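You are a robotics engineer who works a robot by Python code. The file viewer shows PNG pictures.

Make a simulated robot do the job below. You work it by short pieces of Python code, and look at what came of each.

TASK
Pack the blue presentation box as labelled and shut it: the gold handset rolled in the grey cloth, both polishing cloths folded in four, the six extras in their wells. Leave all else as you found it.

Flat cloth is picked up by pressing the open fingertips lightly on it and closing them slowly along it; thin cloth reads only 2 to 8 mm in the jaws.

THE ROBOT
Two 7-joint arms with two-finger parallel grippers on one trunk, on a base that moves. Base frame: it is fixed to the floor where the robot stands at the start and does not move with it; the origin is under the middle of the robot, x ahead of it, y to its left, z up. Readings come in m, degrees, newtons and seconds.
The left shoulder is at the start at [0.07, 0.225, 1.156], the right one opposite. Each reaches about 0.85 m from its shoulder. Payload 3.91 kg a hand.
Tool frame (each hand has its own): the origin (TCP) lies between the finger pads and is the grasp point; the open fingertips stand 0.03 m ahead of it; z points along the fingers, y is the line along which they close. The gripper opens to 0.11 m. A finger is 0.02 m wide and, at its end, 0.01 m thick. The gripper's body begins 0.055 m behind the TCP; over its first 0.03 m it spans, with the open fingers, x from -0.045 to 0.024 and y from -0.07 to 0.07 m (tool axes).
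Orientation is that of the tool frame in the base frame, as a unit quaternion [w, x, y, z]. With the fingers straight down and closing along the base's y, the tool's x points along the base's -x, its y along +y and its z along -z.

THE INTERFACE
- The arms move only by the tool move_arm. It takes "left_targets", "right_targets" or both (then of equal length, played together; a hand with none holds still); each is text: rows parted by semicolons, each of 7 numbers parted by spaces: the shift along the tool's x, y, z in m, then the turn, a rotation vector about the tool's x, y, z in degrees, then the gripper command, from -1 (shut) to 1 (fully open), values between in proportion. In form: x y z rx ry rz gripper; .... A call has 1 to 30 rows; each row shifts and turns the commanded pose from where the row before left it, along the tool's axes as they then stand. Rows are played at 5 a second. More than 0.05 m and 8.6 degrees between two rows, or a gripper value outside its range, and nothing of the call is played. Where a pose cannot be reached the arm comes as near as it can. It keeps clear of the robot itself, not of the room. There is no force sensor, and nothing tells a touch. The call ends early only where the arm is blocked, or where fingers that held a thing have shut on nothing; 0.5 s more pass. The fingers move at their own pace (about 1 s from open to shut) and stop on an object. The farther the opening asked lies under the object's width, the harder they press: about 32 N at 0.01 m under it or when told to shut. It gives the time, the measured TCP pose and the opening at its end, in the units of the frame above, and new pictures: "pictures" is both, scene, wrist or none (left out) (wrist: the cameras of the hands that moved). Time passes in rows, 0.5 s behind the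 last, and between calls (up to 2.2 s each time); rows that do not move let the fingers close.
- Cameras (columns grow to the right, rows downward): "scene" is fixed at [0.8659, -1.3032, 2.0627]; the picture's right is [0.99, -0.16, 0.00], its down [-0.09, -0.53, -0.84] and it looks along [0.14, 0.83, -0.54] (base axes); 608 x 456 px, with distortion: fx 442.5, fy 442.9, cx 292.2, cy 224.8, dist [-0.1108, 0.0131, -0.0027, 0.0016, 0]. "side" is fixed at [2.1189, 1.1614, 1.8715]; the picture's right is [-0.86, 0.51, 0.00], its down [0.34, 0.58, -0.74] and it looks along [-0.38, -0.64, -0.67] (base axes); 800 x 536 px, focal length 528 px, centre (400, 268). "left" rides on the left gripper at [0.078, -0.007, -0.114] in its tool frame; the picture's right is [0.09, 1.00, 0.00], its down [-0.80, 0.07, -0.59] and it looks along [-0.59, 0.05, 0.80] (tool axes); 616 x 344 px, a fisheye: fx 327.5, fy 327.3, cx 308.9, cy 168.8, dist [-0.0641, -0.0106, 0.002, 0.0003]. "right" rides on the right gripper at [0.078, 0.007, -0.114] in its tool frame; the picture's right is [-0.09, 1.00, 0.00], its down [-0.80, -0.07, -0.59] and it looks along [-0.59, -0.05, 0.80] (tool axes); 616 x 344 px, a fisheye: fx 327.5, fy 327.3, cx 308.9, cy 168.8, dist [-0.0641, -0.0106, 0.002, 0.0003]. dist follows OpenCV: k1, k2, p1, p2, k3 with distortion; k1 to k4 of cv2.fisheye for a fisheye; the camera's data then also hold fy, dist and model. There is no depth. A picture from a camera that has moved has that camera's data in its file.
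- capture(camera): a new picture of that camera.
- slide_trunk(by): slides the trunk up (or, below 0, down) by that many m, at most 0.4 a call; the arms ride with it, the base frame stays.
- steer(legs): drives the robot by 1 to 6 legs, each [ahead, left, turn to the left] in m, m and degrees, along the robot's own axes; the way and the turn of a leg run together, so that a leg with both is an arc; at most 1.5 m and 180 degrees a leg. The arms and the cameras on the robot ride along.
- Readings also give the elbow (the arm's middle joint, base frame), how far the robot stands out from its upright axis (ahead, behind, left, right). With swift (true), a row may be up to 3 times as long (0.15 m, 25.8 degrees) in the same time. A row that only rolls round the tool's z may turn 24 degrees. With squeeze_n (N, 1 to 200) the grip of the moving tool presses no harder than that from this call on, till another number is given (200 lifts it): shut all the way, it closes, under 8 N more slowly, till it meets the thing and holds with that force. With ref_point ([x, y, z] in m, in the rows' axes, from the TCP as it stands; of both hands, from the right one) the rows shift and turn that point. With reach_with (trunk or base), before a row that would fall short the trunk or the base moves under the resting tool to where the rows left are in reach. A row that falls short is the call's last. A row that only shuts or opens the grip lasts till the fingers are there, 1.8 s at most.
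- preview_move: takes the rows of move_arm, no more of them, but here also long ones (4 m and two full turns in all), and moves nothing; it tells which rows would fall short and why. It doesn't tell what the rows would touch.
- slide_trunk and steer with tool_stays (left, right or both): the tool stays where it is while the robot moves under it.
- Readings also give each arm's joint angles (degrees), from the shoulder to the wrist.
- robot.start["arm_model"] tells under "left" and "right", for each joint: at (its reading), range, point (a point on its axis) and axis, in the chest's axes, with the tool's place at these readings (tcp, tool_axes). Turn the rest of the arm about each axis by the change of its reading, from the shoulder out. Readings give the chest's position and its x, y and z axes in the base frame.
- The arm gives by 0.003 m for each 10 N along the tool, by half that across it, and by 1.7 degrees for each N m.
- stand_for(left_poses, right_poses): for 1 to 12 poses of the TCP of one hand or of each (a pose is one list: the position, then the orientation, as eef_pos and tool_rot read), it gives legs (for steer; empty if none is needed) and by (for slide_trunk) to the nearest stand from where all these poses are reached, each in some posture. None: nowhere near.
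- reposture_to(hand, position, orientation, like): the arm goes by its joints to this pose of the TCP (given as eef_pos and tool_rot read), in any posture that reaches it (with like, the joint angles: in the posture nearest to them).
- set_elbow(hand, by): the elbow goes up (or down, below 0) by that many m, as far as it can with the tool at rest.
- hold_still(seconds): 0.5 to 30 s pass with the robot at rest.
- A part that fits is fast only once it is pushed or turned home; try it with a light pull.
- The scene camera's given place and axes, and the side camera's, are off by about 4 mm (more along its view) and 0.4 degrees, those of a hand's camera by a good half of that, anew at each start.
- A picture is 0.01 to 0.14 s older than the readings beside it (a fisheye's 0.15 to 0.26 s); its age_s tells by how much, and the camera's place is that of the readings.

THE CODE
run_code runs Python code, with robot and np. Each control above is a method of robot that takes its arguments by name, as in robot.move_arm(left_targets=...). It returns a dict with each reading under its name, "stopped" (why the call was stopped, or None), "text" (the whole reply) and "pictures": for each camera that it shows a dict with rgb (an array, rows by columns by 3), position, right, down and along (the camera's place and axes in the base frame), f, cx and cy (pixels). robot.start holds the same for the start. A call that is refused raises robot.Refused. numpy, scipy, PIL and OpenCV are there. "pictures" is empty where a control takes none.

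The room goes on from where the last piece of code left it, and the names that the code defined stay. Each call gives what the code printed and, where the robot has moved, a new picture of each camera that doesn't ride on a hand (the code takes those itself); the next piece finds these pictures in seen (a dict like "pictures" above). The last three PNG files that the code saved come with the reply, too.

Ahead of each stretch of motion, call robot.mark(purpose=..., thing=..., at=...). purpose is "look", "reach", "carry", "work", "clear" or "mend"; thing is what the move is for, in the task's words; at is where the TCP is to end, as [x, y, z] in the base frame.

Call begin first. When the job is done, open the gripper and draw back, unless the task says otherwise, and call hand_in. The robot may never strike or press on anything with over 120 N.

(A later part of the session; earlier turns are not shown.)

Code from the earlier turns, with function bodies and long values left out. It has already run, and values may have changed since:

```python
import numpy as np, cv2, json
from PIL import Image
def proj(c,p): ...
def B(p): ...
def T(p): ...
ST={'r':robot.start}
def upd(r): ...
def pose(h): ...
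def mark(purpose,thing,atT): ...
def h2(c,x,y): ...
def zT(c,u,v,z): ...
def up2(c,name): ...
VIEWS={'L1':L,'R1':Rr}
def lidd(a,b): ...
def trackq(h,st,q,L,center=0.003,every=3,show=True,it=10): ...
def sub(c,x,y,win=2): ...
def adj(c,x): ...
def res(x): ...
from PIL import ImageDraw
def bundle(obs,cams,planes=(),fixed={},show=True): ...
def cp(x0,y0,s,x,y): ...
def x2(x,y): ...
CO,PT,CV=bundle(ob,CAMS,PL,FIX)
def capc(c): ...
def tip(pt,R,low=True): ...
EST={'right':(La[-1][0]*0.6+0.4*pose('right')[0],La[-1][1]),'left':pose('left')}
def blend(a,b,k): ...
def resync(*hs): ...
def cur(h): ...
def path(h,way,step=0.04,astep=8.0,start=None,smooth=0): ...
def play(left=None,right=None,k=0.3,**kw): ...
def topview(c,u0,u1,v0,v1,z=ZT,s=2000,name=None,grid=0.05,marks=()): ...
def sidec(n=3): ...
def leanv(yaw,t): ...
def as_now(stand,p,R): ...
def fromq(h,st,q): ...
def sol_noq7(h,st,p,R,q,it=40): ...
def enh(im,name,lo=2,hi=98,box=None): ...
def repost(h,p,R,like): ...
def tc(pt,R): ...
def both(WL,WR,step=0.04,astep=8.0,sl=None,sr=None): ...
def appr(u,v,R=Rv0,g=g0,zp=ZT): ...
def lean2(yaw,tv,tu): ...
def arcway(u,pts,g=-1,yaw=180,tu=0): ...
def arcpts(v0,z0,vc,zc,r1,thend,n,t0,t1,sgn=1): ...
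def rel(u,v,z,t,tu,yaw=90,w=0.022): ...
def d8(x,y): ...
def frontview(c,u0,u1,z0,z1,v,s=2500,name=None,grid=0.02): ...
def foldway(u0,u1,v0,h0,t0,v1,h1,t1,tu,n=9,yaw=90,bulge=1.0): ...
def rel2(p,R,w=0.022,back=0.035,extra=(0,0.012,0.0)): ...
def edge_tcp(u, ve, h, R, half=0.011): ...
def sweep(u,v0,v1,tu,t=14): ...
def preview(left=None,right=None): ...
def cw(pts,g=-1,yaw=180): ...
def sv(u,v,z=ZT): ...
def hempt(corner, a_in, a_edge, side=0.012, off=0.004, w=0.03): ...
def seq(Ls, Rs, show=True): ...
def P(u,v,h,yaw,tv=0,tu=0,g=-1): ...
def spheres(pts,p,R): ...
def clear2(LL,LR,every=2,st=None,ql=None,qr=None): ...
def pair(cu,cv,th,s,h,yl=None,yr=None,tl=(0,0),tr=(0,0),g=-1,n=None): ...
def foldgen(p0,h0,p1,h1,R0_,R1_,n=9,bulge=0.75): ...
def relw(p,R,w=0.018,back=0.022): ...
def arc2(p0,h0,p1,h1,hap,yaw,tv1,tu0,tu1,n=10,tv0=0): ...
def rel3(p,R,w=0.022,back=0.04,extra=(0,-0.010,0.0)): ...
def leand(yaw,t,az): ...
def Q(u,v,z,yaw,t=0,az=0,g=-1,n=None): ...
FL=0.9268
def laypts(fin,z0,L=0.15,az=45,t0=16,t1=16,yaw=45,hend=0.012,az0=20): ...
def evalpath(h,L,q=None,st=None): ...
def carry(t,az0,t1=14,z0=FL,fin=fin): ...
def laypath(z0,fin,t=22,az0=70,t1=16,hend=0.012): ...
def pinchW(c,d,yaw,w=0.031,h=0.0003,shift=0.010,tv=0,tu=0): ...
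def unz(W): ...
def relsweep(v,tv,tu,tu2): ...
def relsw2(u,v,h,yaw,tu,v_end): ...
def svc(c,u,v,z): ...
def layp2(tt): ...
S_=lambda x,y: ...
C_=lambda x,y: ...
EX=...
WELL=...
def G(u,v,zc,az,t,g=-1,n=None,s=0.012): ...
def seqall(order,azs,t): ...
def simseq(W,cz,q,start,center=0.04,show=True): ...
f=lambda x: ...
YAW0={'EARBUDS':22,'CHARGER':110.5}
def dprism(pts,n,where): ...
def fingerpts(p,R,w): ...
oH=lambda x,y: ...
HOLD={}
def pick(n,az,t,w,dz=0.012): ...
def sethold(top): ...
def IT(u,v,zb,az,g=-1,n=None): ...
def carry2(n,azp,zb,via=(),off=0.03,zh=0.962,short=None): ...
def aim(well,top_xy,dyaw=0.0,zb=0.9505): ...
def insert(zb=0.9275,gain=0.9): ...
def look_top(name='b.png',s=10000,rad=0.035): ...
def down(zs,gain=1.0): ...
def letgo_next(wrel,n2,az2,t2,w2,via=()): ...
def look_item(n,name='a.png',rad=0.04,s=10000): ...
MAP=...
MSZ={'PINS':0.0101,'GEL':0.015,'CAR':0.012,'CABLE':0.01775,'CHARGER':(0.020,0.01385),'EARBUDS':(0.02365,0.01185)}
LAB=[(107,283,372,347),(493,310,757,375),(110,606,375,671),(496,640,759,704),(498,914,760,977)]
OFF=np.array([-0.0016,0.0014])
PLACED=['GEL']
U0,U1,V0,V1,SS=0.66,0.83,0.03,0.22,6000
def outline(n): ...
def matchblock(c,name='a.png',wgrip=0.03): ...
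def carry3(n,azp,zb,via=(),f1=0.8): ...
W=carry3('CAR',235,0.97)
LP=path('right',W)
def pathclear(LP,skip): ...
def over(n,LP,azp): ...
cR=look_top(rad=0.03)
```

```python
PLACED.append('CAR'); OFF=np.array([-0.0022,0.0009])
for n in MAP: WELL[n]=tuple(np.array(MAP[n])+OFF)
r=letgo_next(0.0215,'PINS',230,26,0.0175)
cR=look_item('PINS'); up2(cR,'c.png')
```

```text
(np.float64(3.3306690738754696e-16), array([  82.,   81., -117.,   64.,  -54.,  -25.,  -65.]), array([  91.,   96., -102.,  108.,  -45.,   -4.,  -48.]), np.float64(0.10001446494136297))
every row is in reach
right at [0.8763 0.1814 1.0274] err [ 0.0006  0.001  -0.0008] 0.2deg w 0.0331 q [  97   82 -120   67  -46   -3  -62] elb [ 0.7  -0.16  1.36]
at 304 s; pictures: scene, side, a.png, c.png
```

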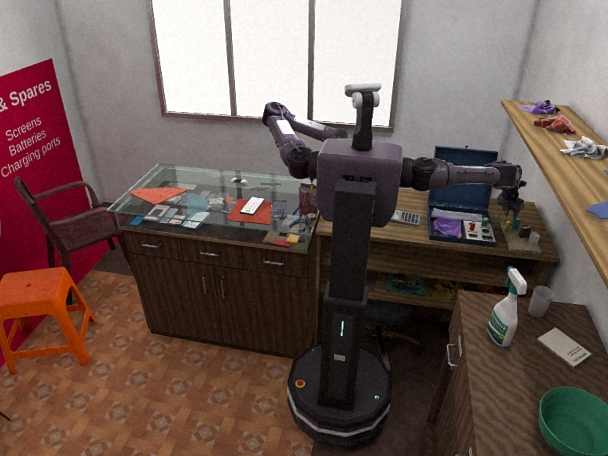

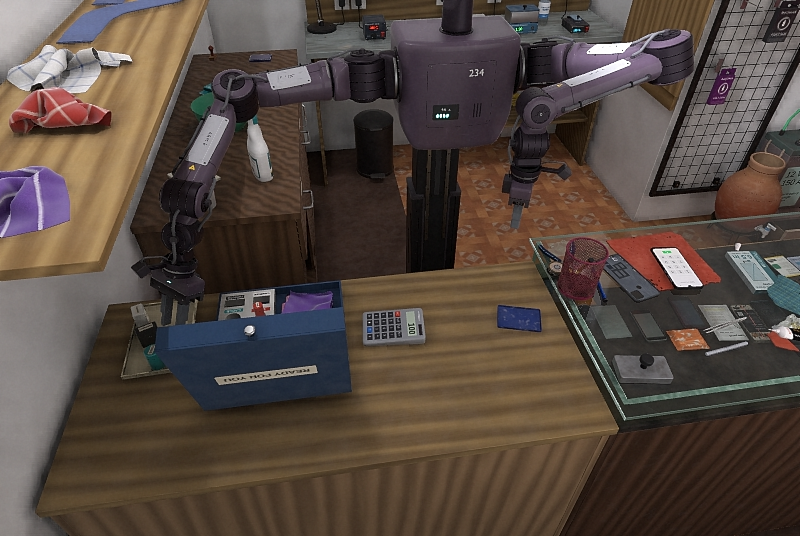

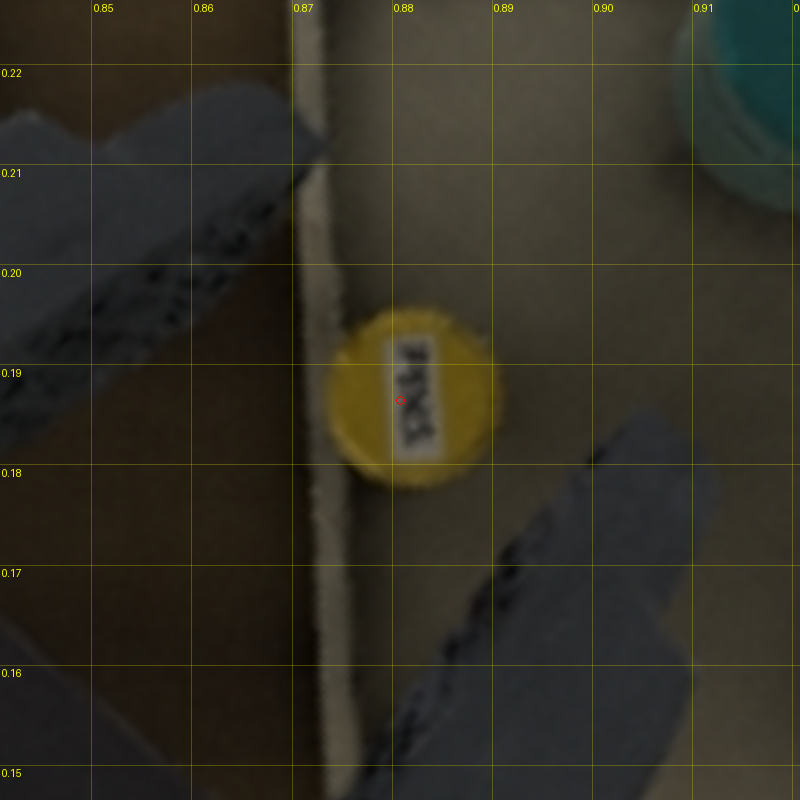

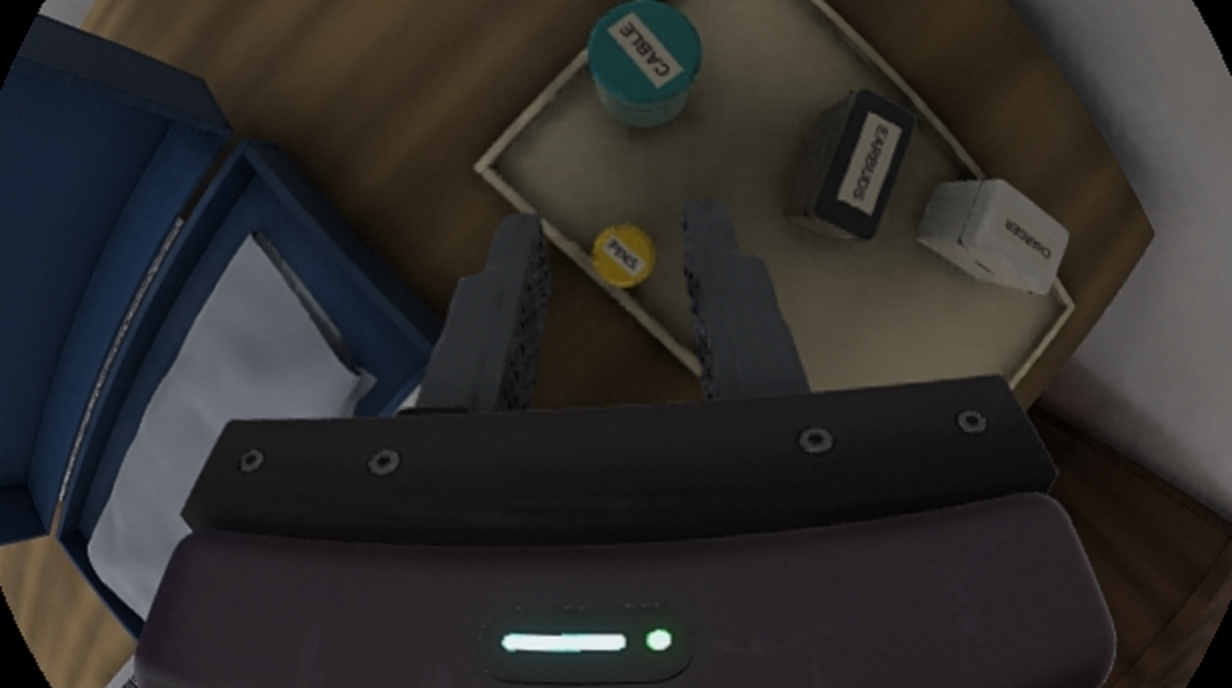

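```python
EX['PINS']=(0.8817,0.1862,0.979)
r=pick('PINS',230,26,0.018)
cR=look_item('PINS',rad=0.03)
```

```text
every row is in reach
right at [0.8768 0.1804 0.983 ] err [ 0.0002  0.0003 -0.0002] 0.1deg w 0.0172 q [  89   78 -121   63  -38    0  -58] elb [ 0.7  -0.15  1.35]
at 307 s; pictures: scene, side, a.png
```

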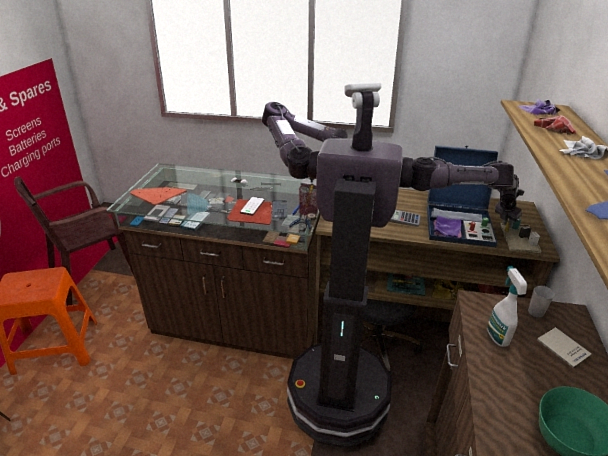

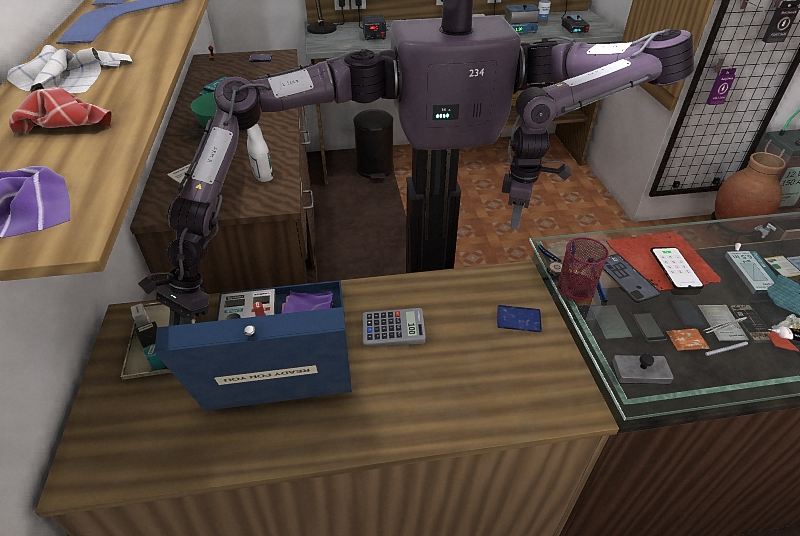

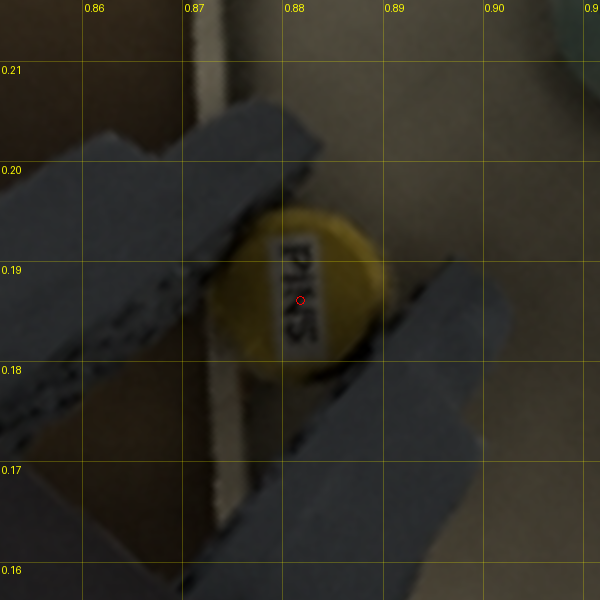

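```python
sethold((0.8814,0.1867,0.979)); w=np.array(MAP['PINS'])+OFF; e=EX['PINS']
W=[IT(e[0],e[1],0.936,230,n=1),IT(e[0]-0.006,e[1],0.962,231),IT(0.845,0.186,0.988,236),IT(0.80,0.185,0.998,244),IT(0.755,0.184,0.998,251),IT(0.722,0.182,0.987,255),IT(w[0]+0.001,w[1],0.967,255),IT(*w,0.9512,255,n=2)]
LP=path('right',W,step=0.046); print(len(LP)); print(evalpath('right',LP)[:4]); pathclear(LP,'PINS')
pathclear(path('right',[IT(*w,FL,255)],start=LP[-1]),'PINS')
```

```text
9
(np.float64(2.5438405243138006e-16), array([  83.,   78., -118.,   62.,  -52.,  -12.,  -72.]), array([  94.,   91., -105.,   97.,  -40.,    0.,  -60.]), np.float64(0.10001517296486968))
[(0.03, 'CABLE'), (0.04, 'CABLE'), (0.051, 'GEL'), (0.015, 'GEL'), (0.014, 'GEL'), (0.027, 'GEL'), (0.032, 'GEL'), (0.03, 'GEL'), (0.027, 'CAR')]
[(0.016, 'CAR')]
at 307 s; pictures: none, as the robot has not moved
```

```python
cR=over('PINS',LP,255)
```

```text
every row is in reach
right at [0.7063 0.1731 1.0114] err [ 0.0002 -0.0003  0.0007] 0.1deg w 0.0172 q [  93   90 -114   98  -44  -12  -71] elb [ 0.71 -0.21  1.36]
top [0.7078 0.1808 1.0074] cam [0.718  0.1882 1.1474]
block offset [-0.0027  0.0007]
bottom [0.7078 0.1809 0.9519] well [0.7072 0.1808] miss [0.0006 0.    ] axis [ 0.0004 -0.0022  1.    ]
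at 309 s; pictures: scene, side, b.png, a.png
```

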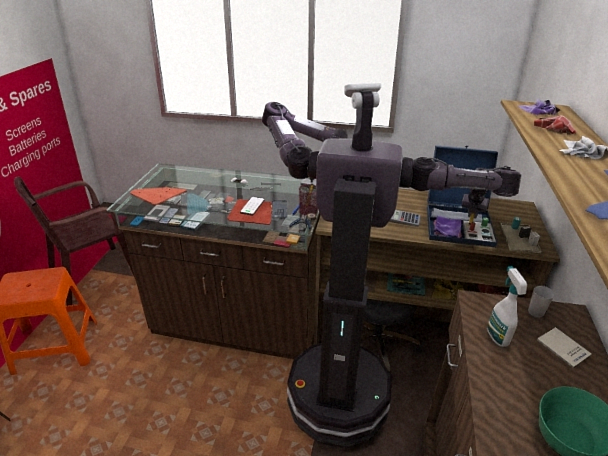

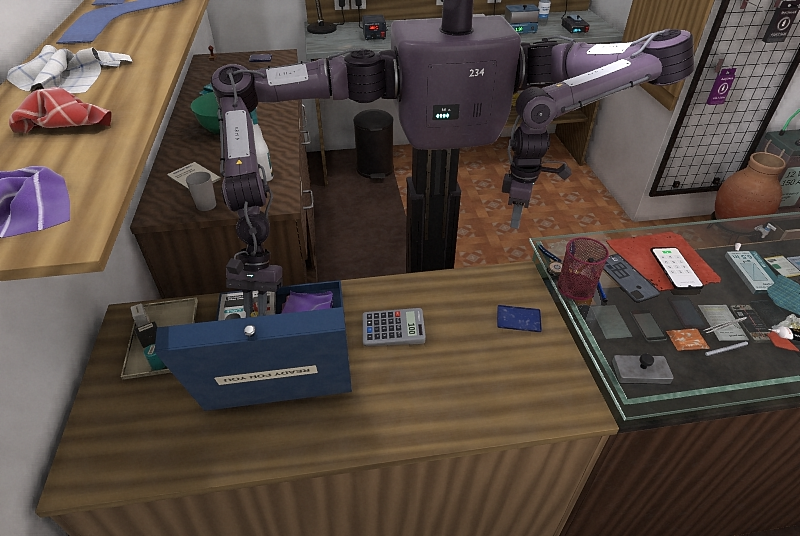

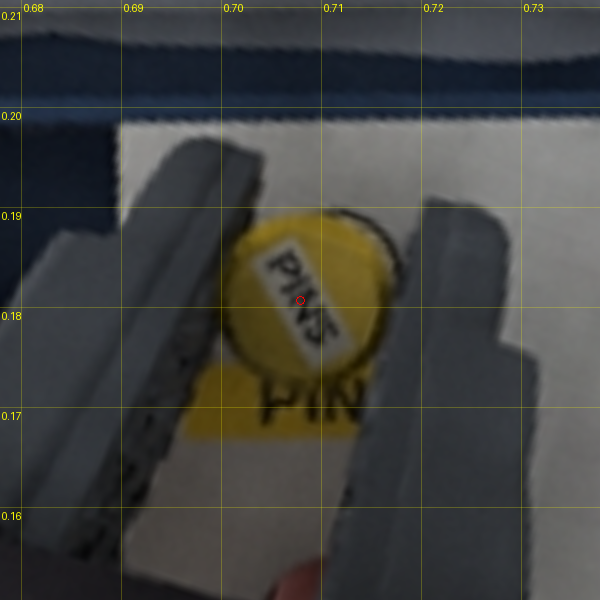

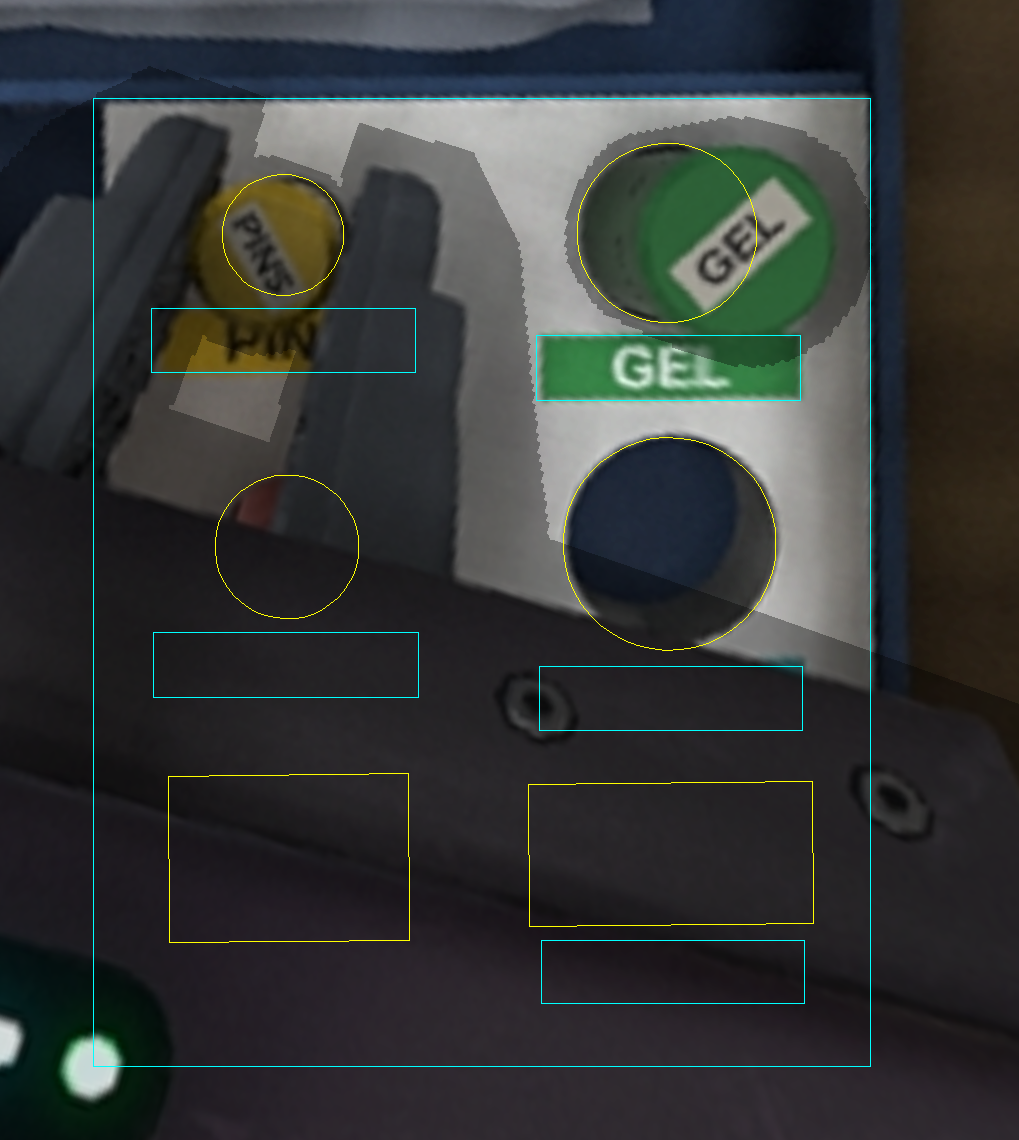

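```python
HOLD['well']=np.array([0.7074,0.1804])
r=down([0.9497,0.9478,0.9445,0.938,0.931,0.9275])
cR=look_top(rad=0.03); up2(cR,'c.png')
```

```text
right at [0.7054 0.1724 0.9871] err [-0.0003 -0.0004  0.0006] 0.1deg w 0.0172 q [  89   88 -116   96  -39  -12  -71] elb [ 0.71 -0.2   1.36]
bottom [0.7069 0.1802 0.9276] off [-0.0005 -0.0002] axis [ 0.0004 -0.0022  1.    ]
top [0.7069 0.1801 0.9831] cam [0.7171 0.1875 1.1231]
at 311 s; pictures: scene, side, b.png, c.png
```

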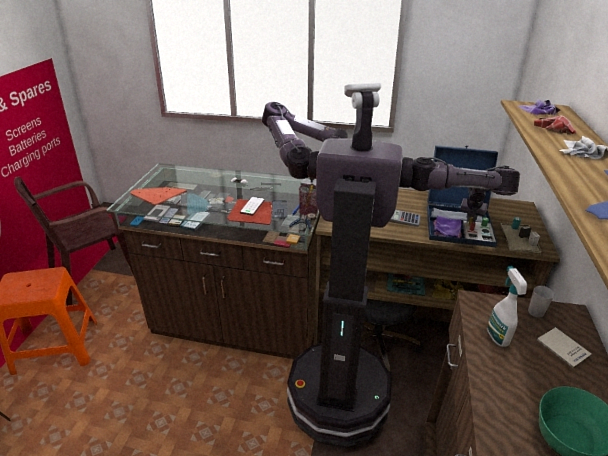

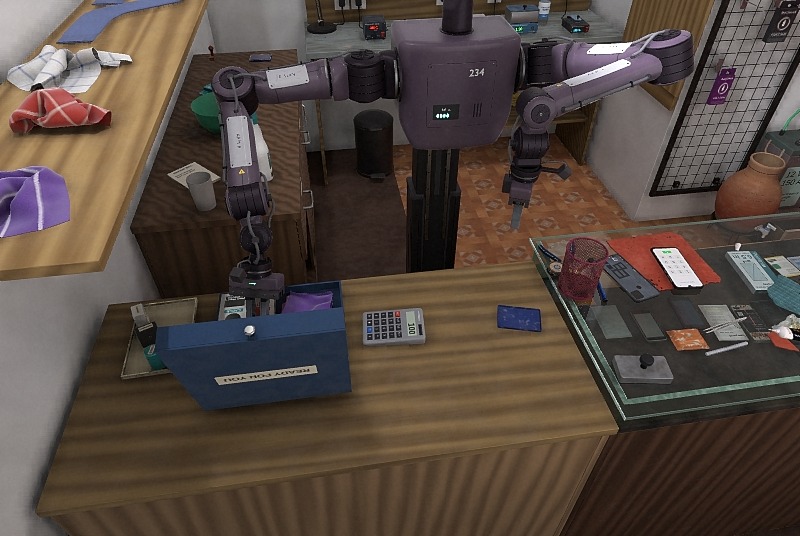

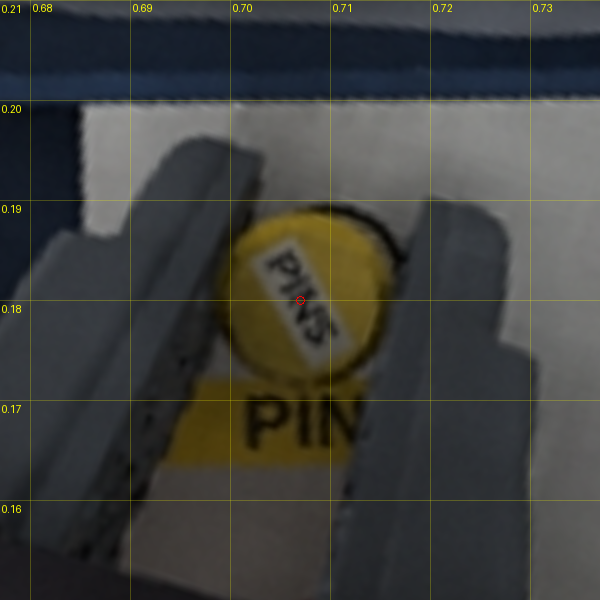

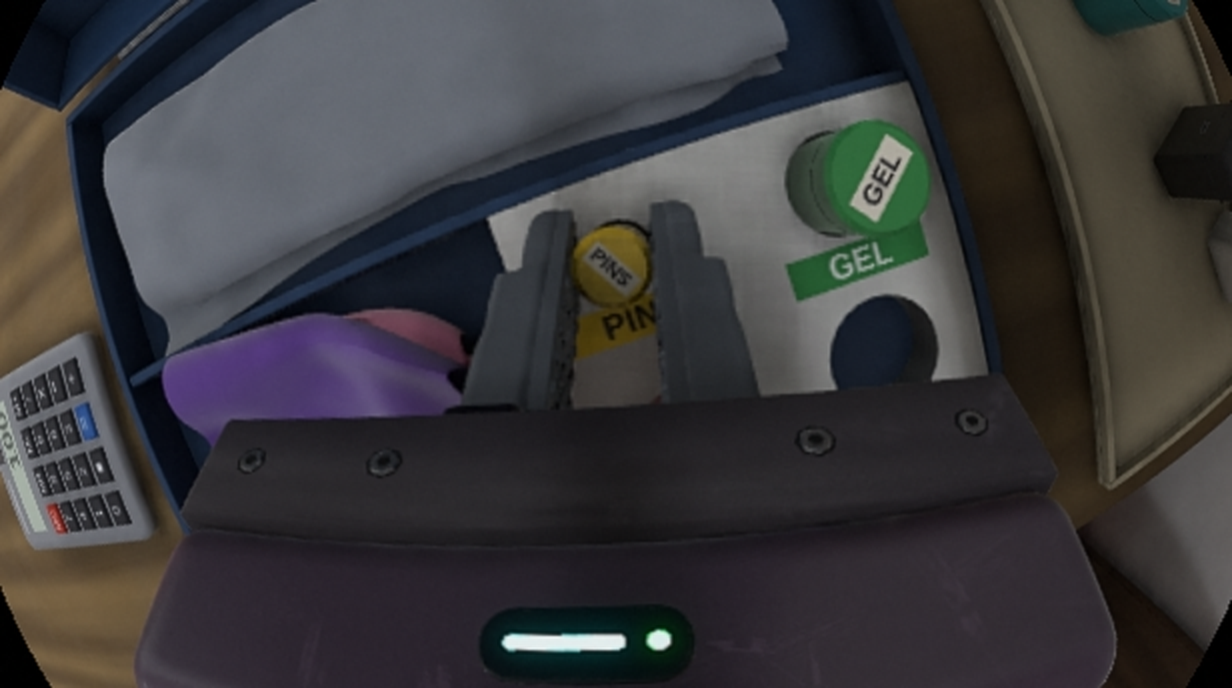

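```python
PLACED.append('PINS')
r=letgo_next(0.0175,'CHARGER',200.8,30,0.038)
cR=look_item('CHARGER',rad=0.05,s=8000); up2(cR,'c.png')
```

```text
(np.float64(4.041272810440265e-16), array([  76.,   84., -114.,   54.,  -48.,  -13.,  -71.]), array([ 87.,  93., -99.,  98., -39.,  -9., -47.]), np.float64(0.09942138542251289))
every row is in reach
right at [0.9773 0.0978 1.0257] err [0.0005 0.0005 0.0001] 0.2deg w 0.053 q [  84   85 -107   57  -48   -9  -46] elb [ 0.71 -0.18  1.35]
at 314 s; pictures: scene, side, a.png, c.png
```

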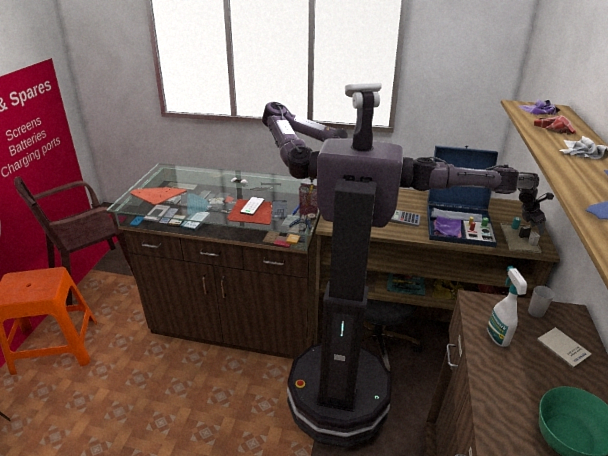

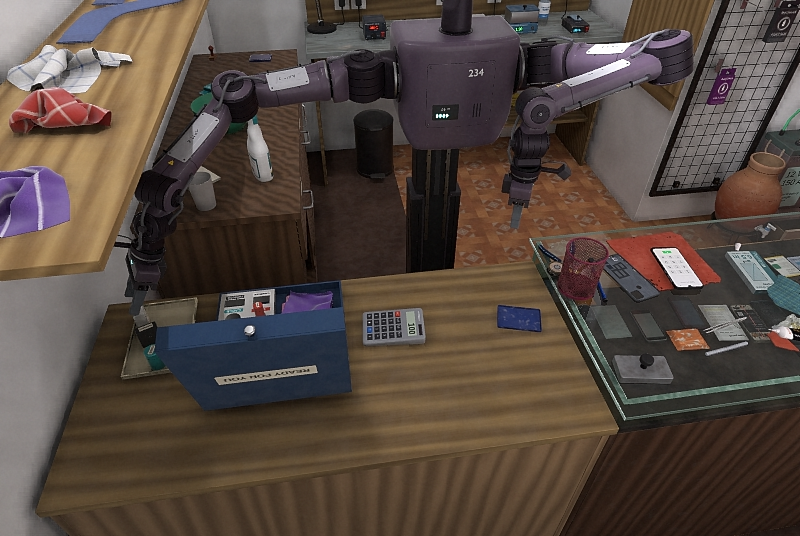

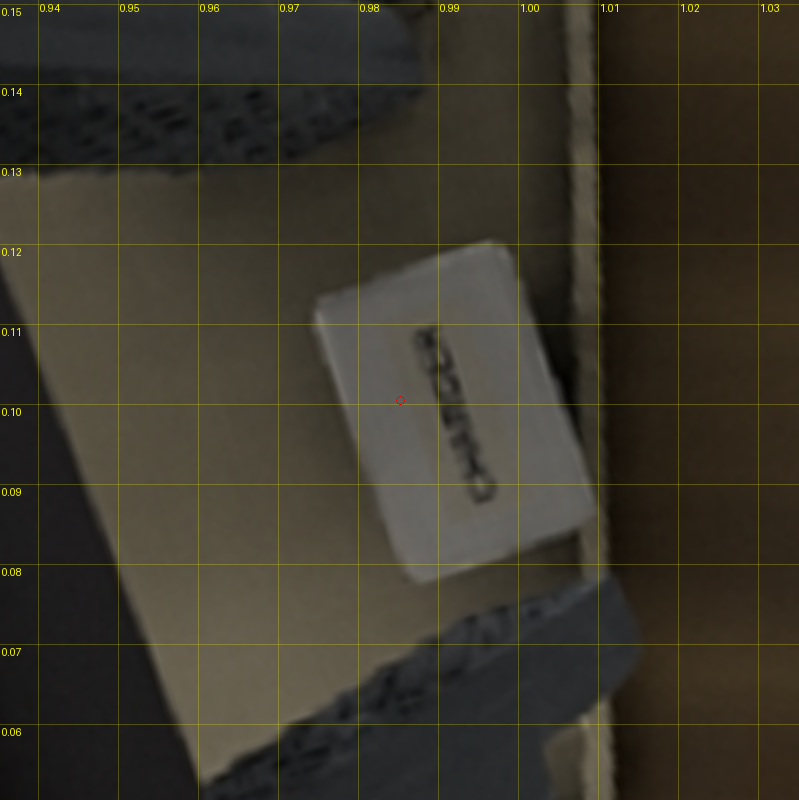

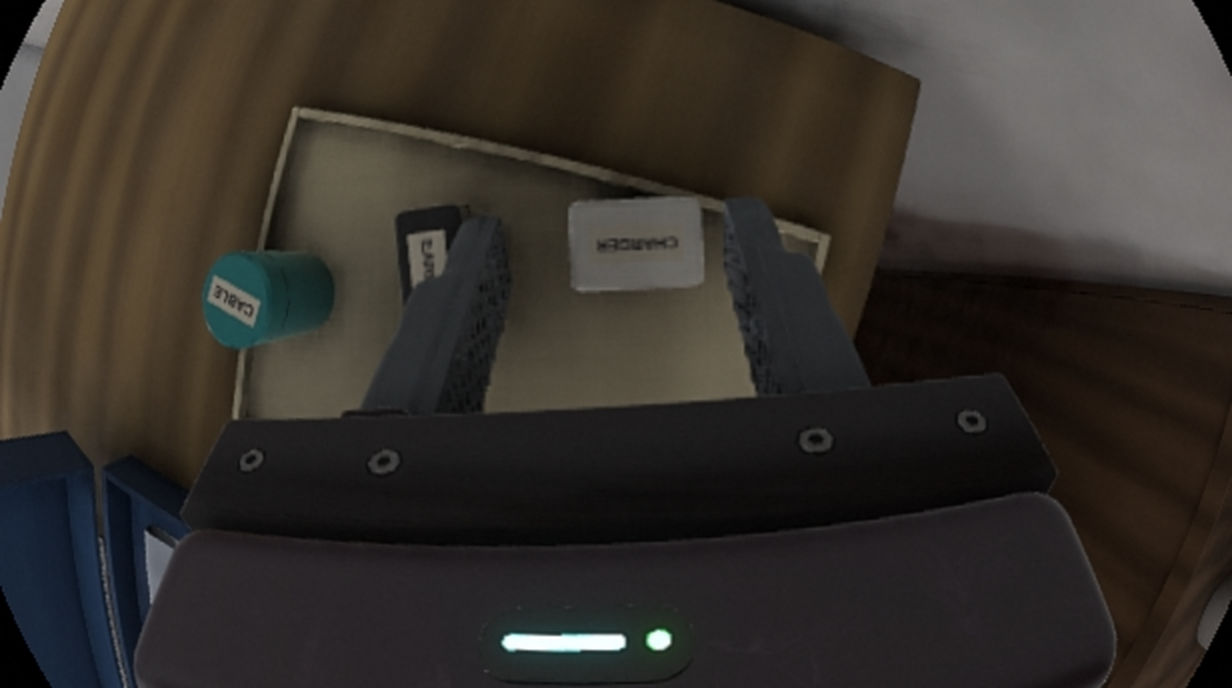

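```python
c1=cR; cR=look_item('CHARGER',rad=0.05,s=8000)
print(T(c1['position']),T(cR['position']),c1['age_s'],cR['age_s'],np.abs(c1['rgb'].astype(int)-cR['rgb']).mean())
print('cable',zT(*h2(cR,233,300),0.9765),'tray corner',zT(*h2(cR,296,109),0.929),zT(*h2(cR,829,236),0.929))
g=VIEWS['gel_hover']; print('gel view tray corner',zT(*h2(g,803,98),0.929))
up2(cR,'c.png'); print(ST['r']['text'])
```

```text
[0.9878 0.0937 1.1626] [0.9878 0.0937 1.1626] 0.246 0.246 3.0659134954193092
cable [0.9381 0.2266 0.9765] tray corner [1.0111 0.2528 0.929 ] [1.0178 0.0336 0.929 ]
gel view tray corner [1.0118 0.0356 0.929 ]
clock: 314.3
left_eef_pos: [1.3406, 0.4087, 1.1102]
left_tool_rot: [0.001, 0.4, 0.917, 0.0]
left_width: 0.0304
left_joint angles: [114.3, 36.7, -112.4, 134.3, -71.1, 8.6, 70.3]
left_elbow: [1.075, 0.49, 1.462]
right_eef_pos: [2.2038, 0.126, 1.0257]
right_tool_rot: [0.002, 0.966, -0.013, 0.259]
right_width: 0.053
right_joint angles: [83.6, 85.3, -107.4, 56.9, -47.5, -8.6, -46.0]
right_elbow: [1.847, -0.03, 1.355]
right joints allow a turn about the tool's z of: [220.0, -130.0]
trunk travel left (down, up): [-0.861, 0.079]
robot x, y, heading: [1.3215, 0.0652, 67.8]
stands out: [0.44, 0.26, 0.46, 0.83]
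chest position: [1.3261, 0.0663, 1.3653]
chest axes: [[0.3776, 0.926, -0.0035], [-0.9259, 0.3776, 0.0026], [0.0037, 0.0023, 1.0]]
at 314 s; pictures: a.png, c.png
```

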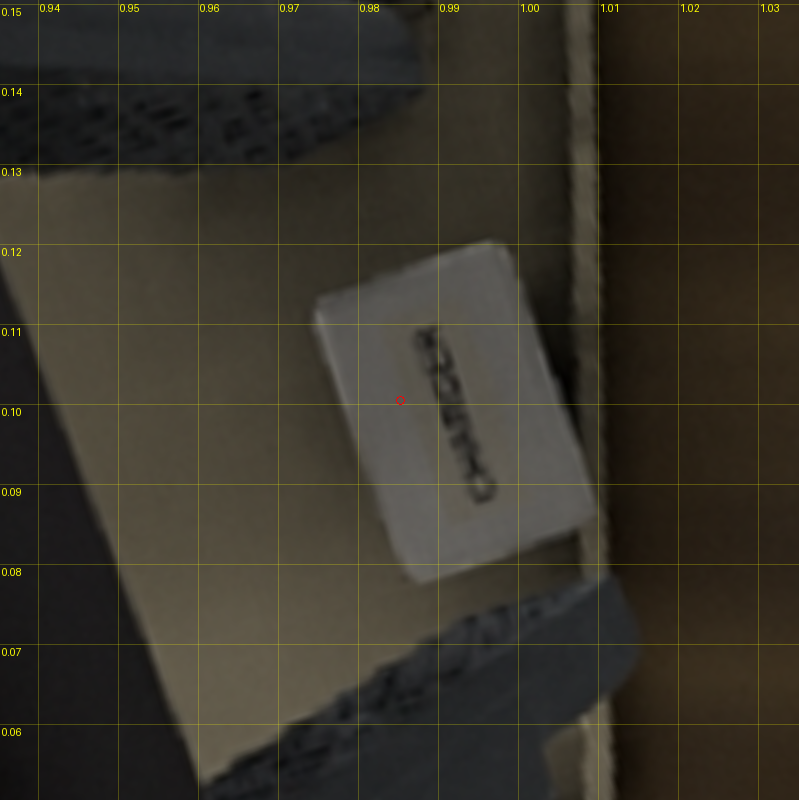

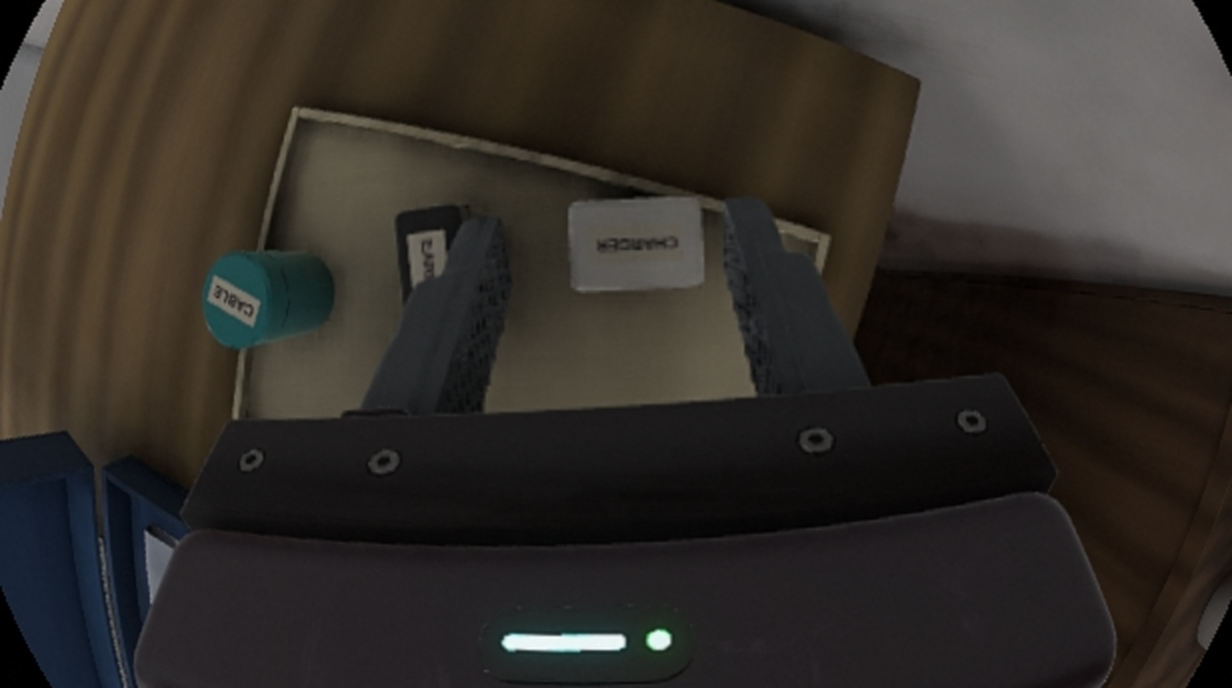

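```python
def settle(t=0.5): return upd(robot.hold_still(seconds=t))
settle(); cR=look_item('CHARGER',rad=0.05,s=8000); print(pose('right')[0],EST['right'][0]); up2(cR,'c.png')
```

```text
[0.9771 0.098  1.0258] [0.9769 0.0974 1.0256]
at 315 s; pictures: scene, side, a.png, c.png
```

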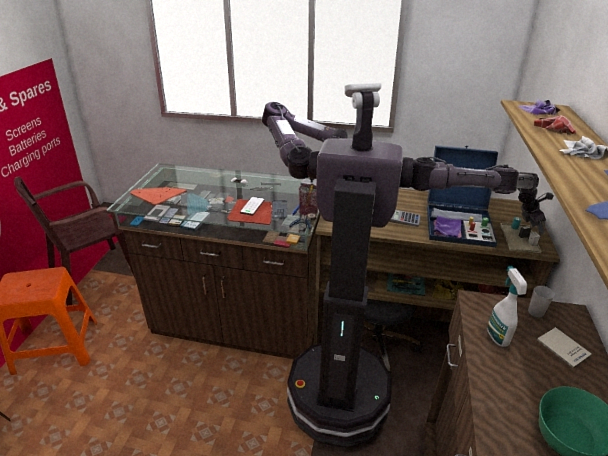

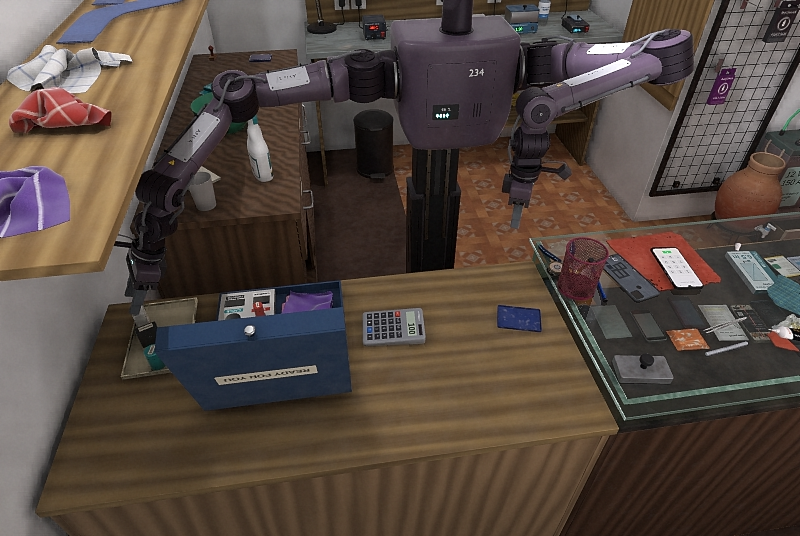

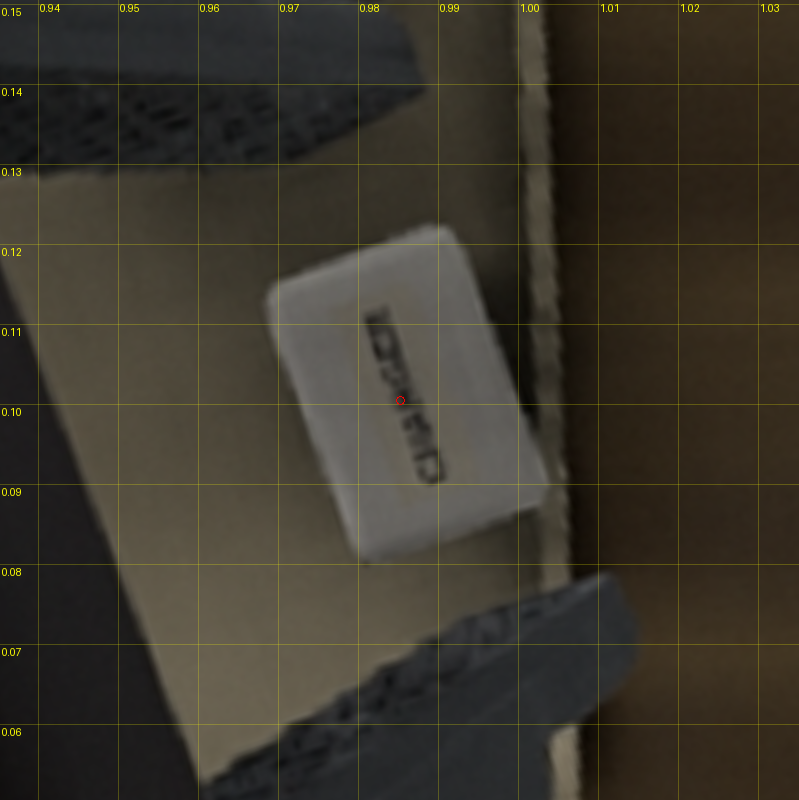

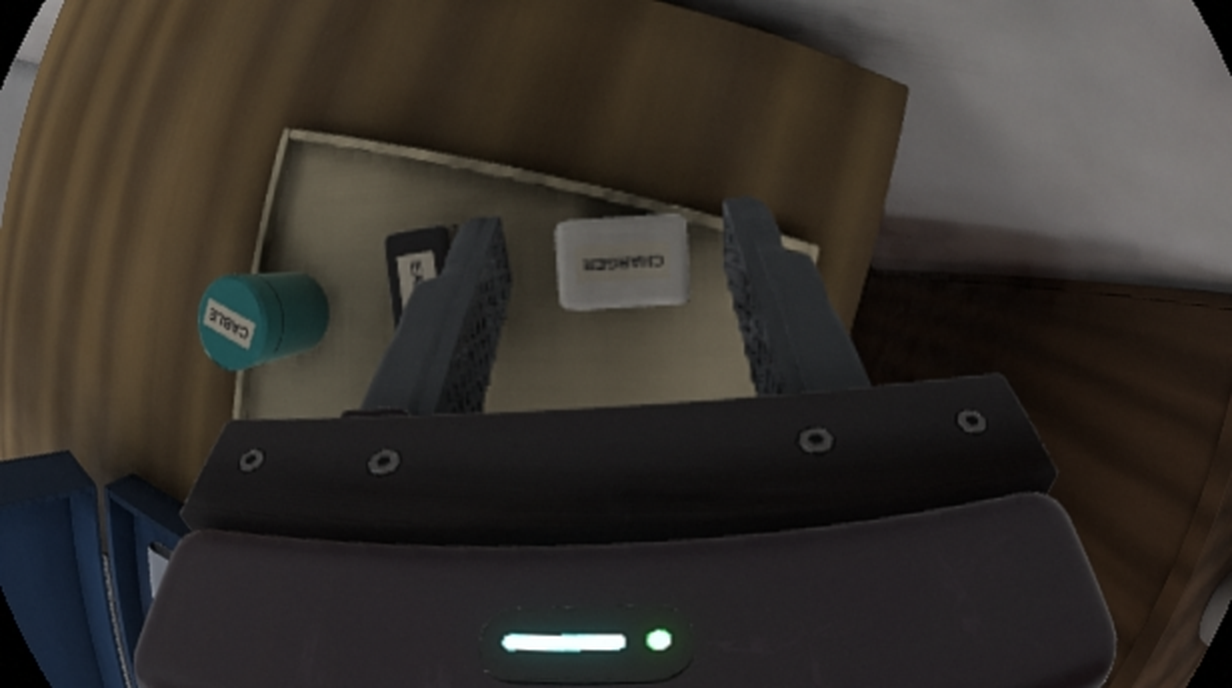

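```python
EX['CHARGER']=(0.9859,0.1010,0.977); YAW0['CHARGER']=110.2
p,R,_=G(*EX['CHARGER'][:2],0.965,200.2,30); print(dprism(fingerpts(p,R,0.0485),'EARBUDS','tray'))
r=pick('CHARGER',200.2,30,0.0373)
cR=look_item('CHARGER',rad=0.035)
```

```text
0.008838186887719621
every row is in reach
right at [0.9772 0.0984 0.9815] err [-0.0002  0.0005  0.0009] 0.3deg w 0.0378 q [  76   80 -110   52  -41   -4  -41] elb [ 0.7  -0.16  1.34]
at 317 s; pictures: scene, side, a.png
```

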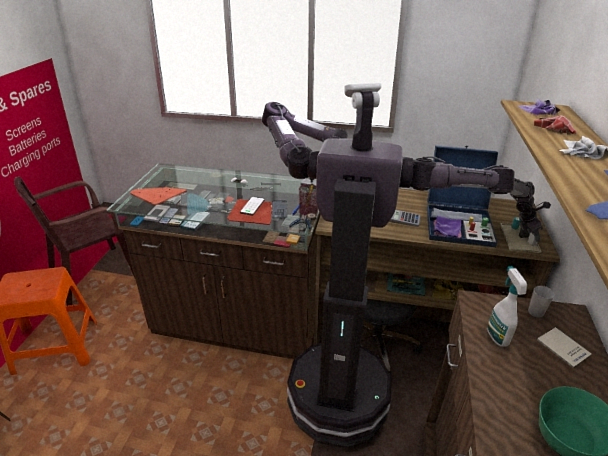

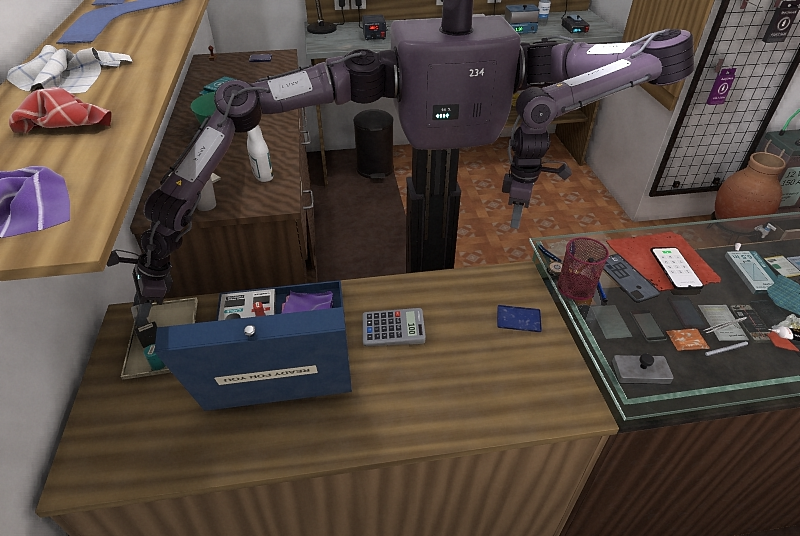

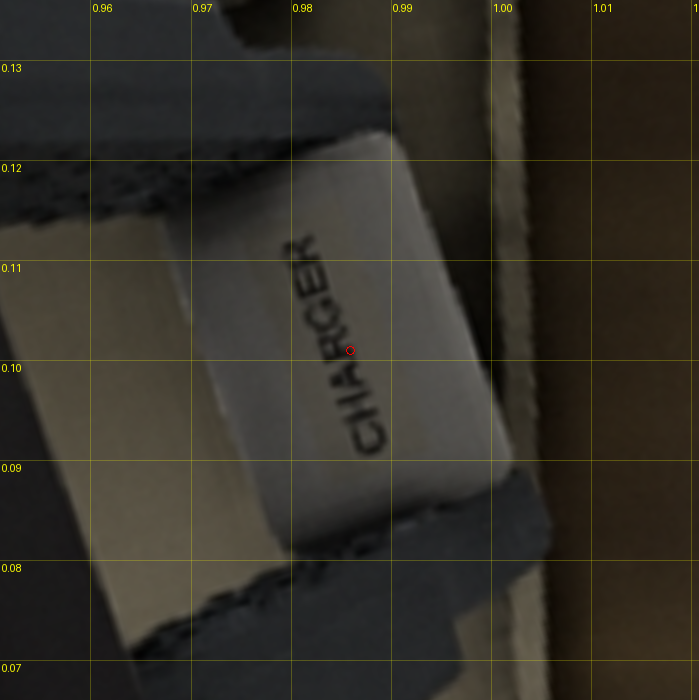

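```python
sethold((0.9846,0.1016,0.977))
HOLD['ax']=HOLD['R'].T@np.array([-0.0088,-0.0032,1.0]); HOLD['azw']=0
w=np.array(MAP['CHARGER'])+OFF; e=(0.9846,0.1016)
W=[IT(e[0],e[1],0.936,200.2,n=1),IT(e[0]-0.003,e[1]-0.003,0.96,201),IT(0.95,0.085,0.97,211),IT(0.76,0.073,0.968,262),IT(w[0]+0.002,w[1]-0.001,0.962,270.5),IT(*w,0.9512,270.5,n=2)]
LP=path('right',W,step=0.04); print(len(LP)); simseq(W+[IT(*w,FL,270.5)],1.365,ST['r']['right_joint angles'],cur('right'),center=0.01); pathclear(LP+[IT(*w,FL,270.5)],'CHARGER')
pv=preview(None,LP)
```

```text
15
[0.98 0.1  0.99] e 0.000 [  77.   80. -109.   51.  -43.   -5.  -42.] [ 0.7  -0.16  1.34] el 0.130 fa 0.130
[0.97 0.1  1.02] e 0.000 [  81.   84. -107.   55.  -46.   -8.  -45.] [ 0.71 -0.18  1.35] el 0.122 fa 0.120
[0.94 0.08 1.03] e 0.000 [  82.   94. -105.   70.  -45.  -10.  -53.] [ 0.71 -0.23  1.36] el 0.112 fa 0.111
[0.76 0.06 1.03] e 0.000 [  76.  112. -103.  106.  -34.   -2.  -90.] [ 0.7  -0.32  1.38] el 0.109 fa 0.109
[0.71 0.07 1.02] e 0.000 [  75.  111. -104.  111.  -32.   -3.  -94.] [ 0.7  -0.32  1.38] el 0.108 fa 0.108
[0.71 0.07 1.01] e 0.000 [  74.  110. -105.  110.  -30.   -3.  -94.] [ 0.7  -0.31  1.38] el 0.106 fa 0.106
[0.71 0.07 0.98] e 0.000 [  73.  107. -109.  108.  -25.   -3.  -95.] [ 0.7  -0.3   1.38] el 0.105 fa 0.105
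worst [0.    0.105]
[(0.016, 'EARBUDS'), (0.026, 'EARBUDS'), (0.029, 'EARBUDS'), (0.032, 'EARBUDS'), (0.036, 'EARBUDS'), (0.057, 'EARBUDS'), (0.075, 'EARBUDS'), (0.08, 'GEL'), (0.071, 'GEL'), (0.055, 'CAR'), (0.038, 'CAR'), (0.03, 'CAR'), (0.029, 'CAR'), (0.029, 'CAR'), (0.028, 'CAR'), (0.028, 'CAR')]
every row is in reach
at 317 s; pictures: scene, side
```

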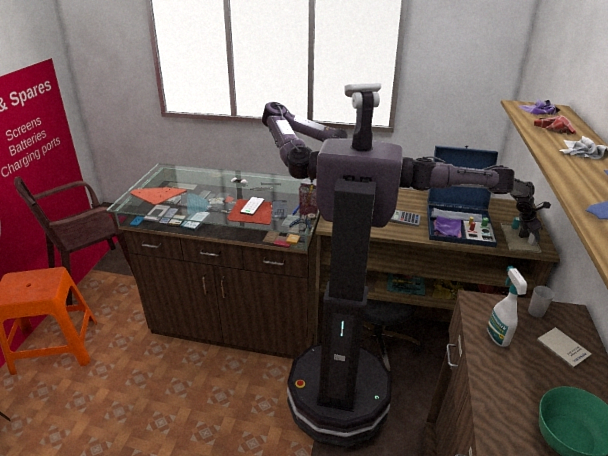

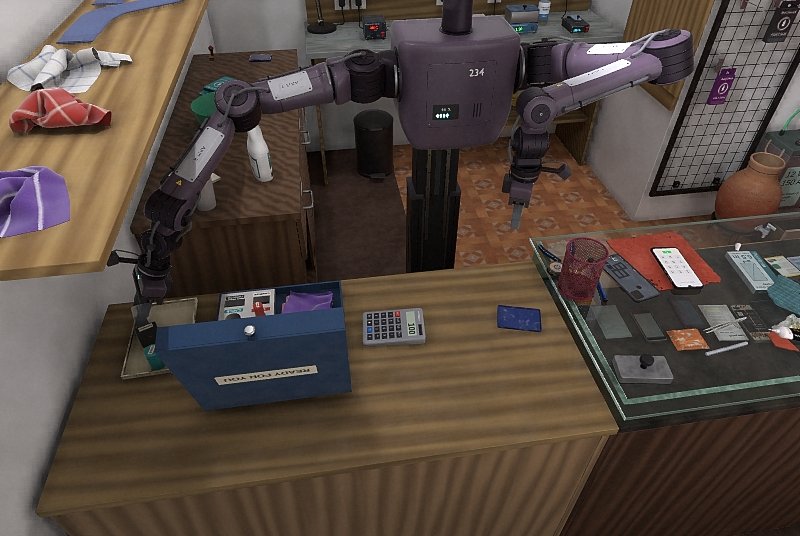

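```python
def over(n,LP,azp):
    pv=preview(None,LP)
    if 'every row' not in pv['text']: return None
    mark('carry',n+' (extra)',tuple(IT(*(np.array(MAP[n])+OFF),FL,azp)[0]))
    r=play(None,LP,k=0.3); settle(); c=look_top(rad=0.03); off=matchblock(c); VIEWS[n+'_over']=c
    p,R=pose('right'); bot=p+R@HOLD['top']-HOLD['H']*(R@HOLD['ax']); HOLD['bot']=R.T@(bot-p); HOLD['well']=np.array(MAP[n])+off
    print('bottom',bot,'well',HOLD['well'],'miss',(bot[:2]-HOLD['well']).round(4),'axis',(R@HOLD['ax']).round(4),'yaw %.2f'%np.degrees(np.arctan2(R[1,1],R[0,1]))); return c
cR=over('CHARGER',LP,270.5)
```

```text
every row is in reach
right at [0.7092 0.0685 1.0097] err [ 0.0001 -0.0007  0.0005] 0.2deg w 0.0378 q [  79  112 -108  111  -31   -3  -96] elb [ 0.7  -0.32  1.38]
top [0.7088 0.0767 1.0052] cam [0.7172 0.0767 1.1465]
block offset [-0.0022  0.0003]
bottom [0.7087 0.0775 0.9517] well [0.7087 0.0767] miss [0.     0.0008] axis [ 0.0027 -0.0145  0.9999] yaw 0.59
at 321 s; pictures: scene, side, b.png, a.png
```

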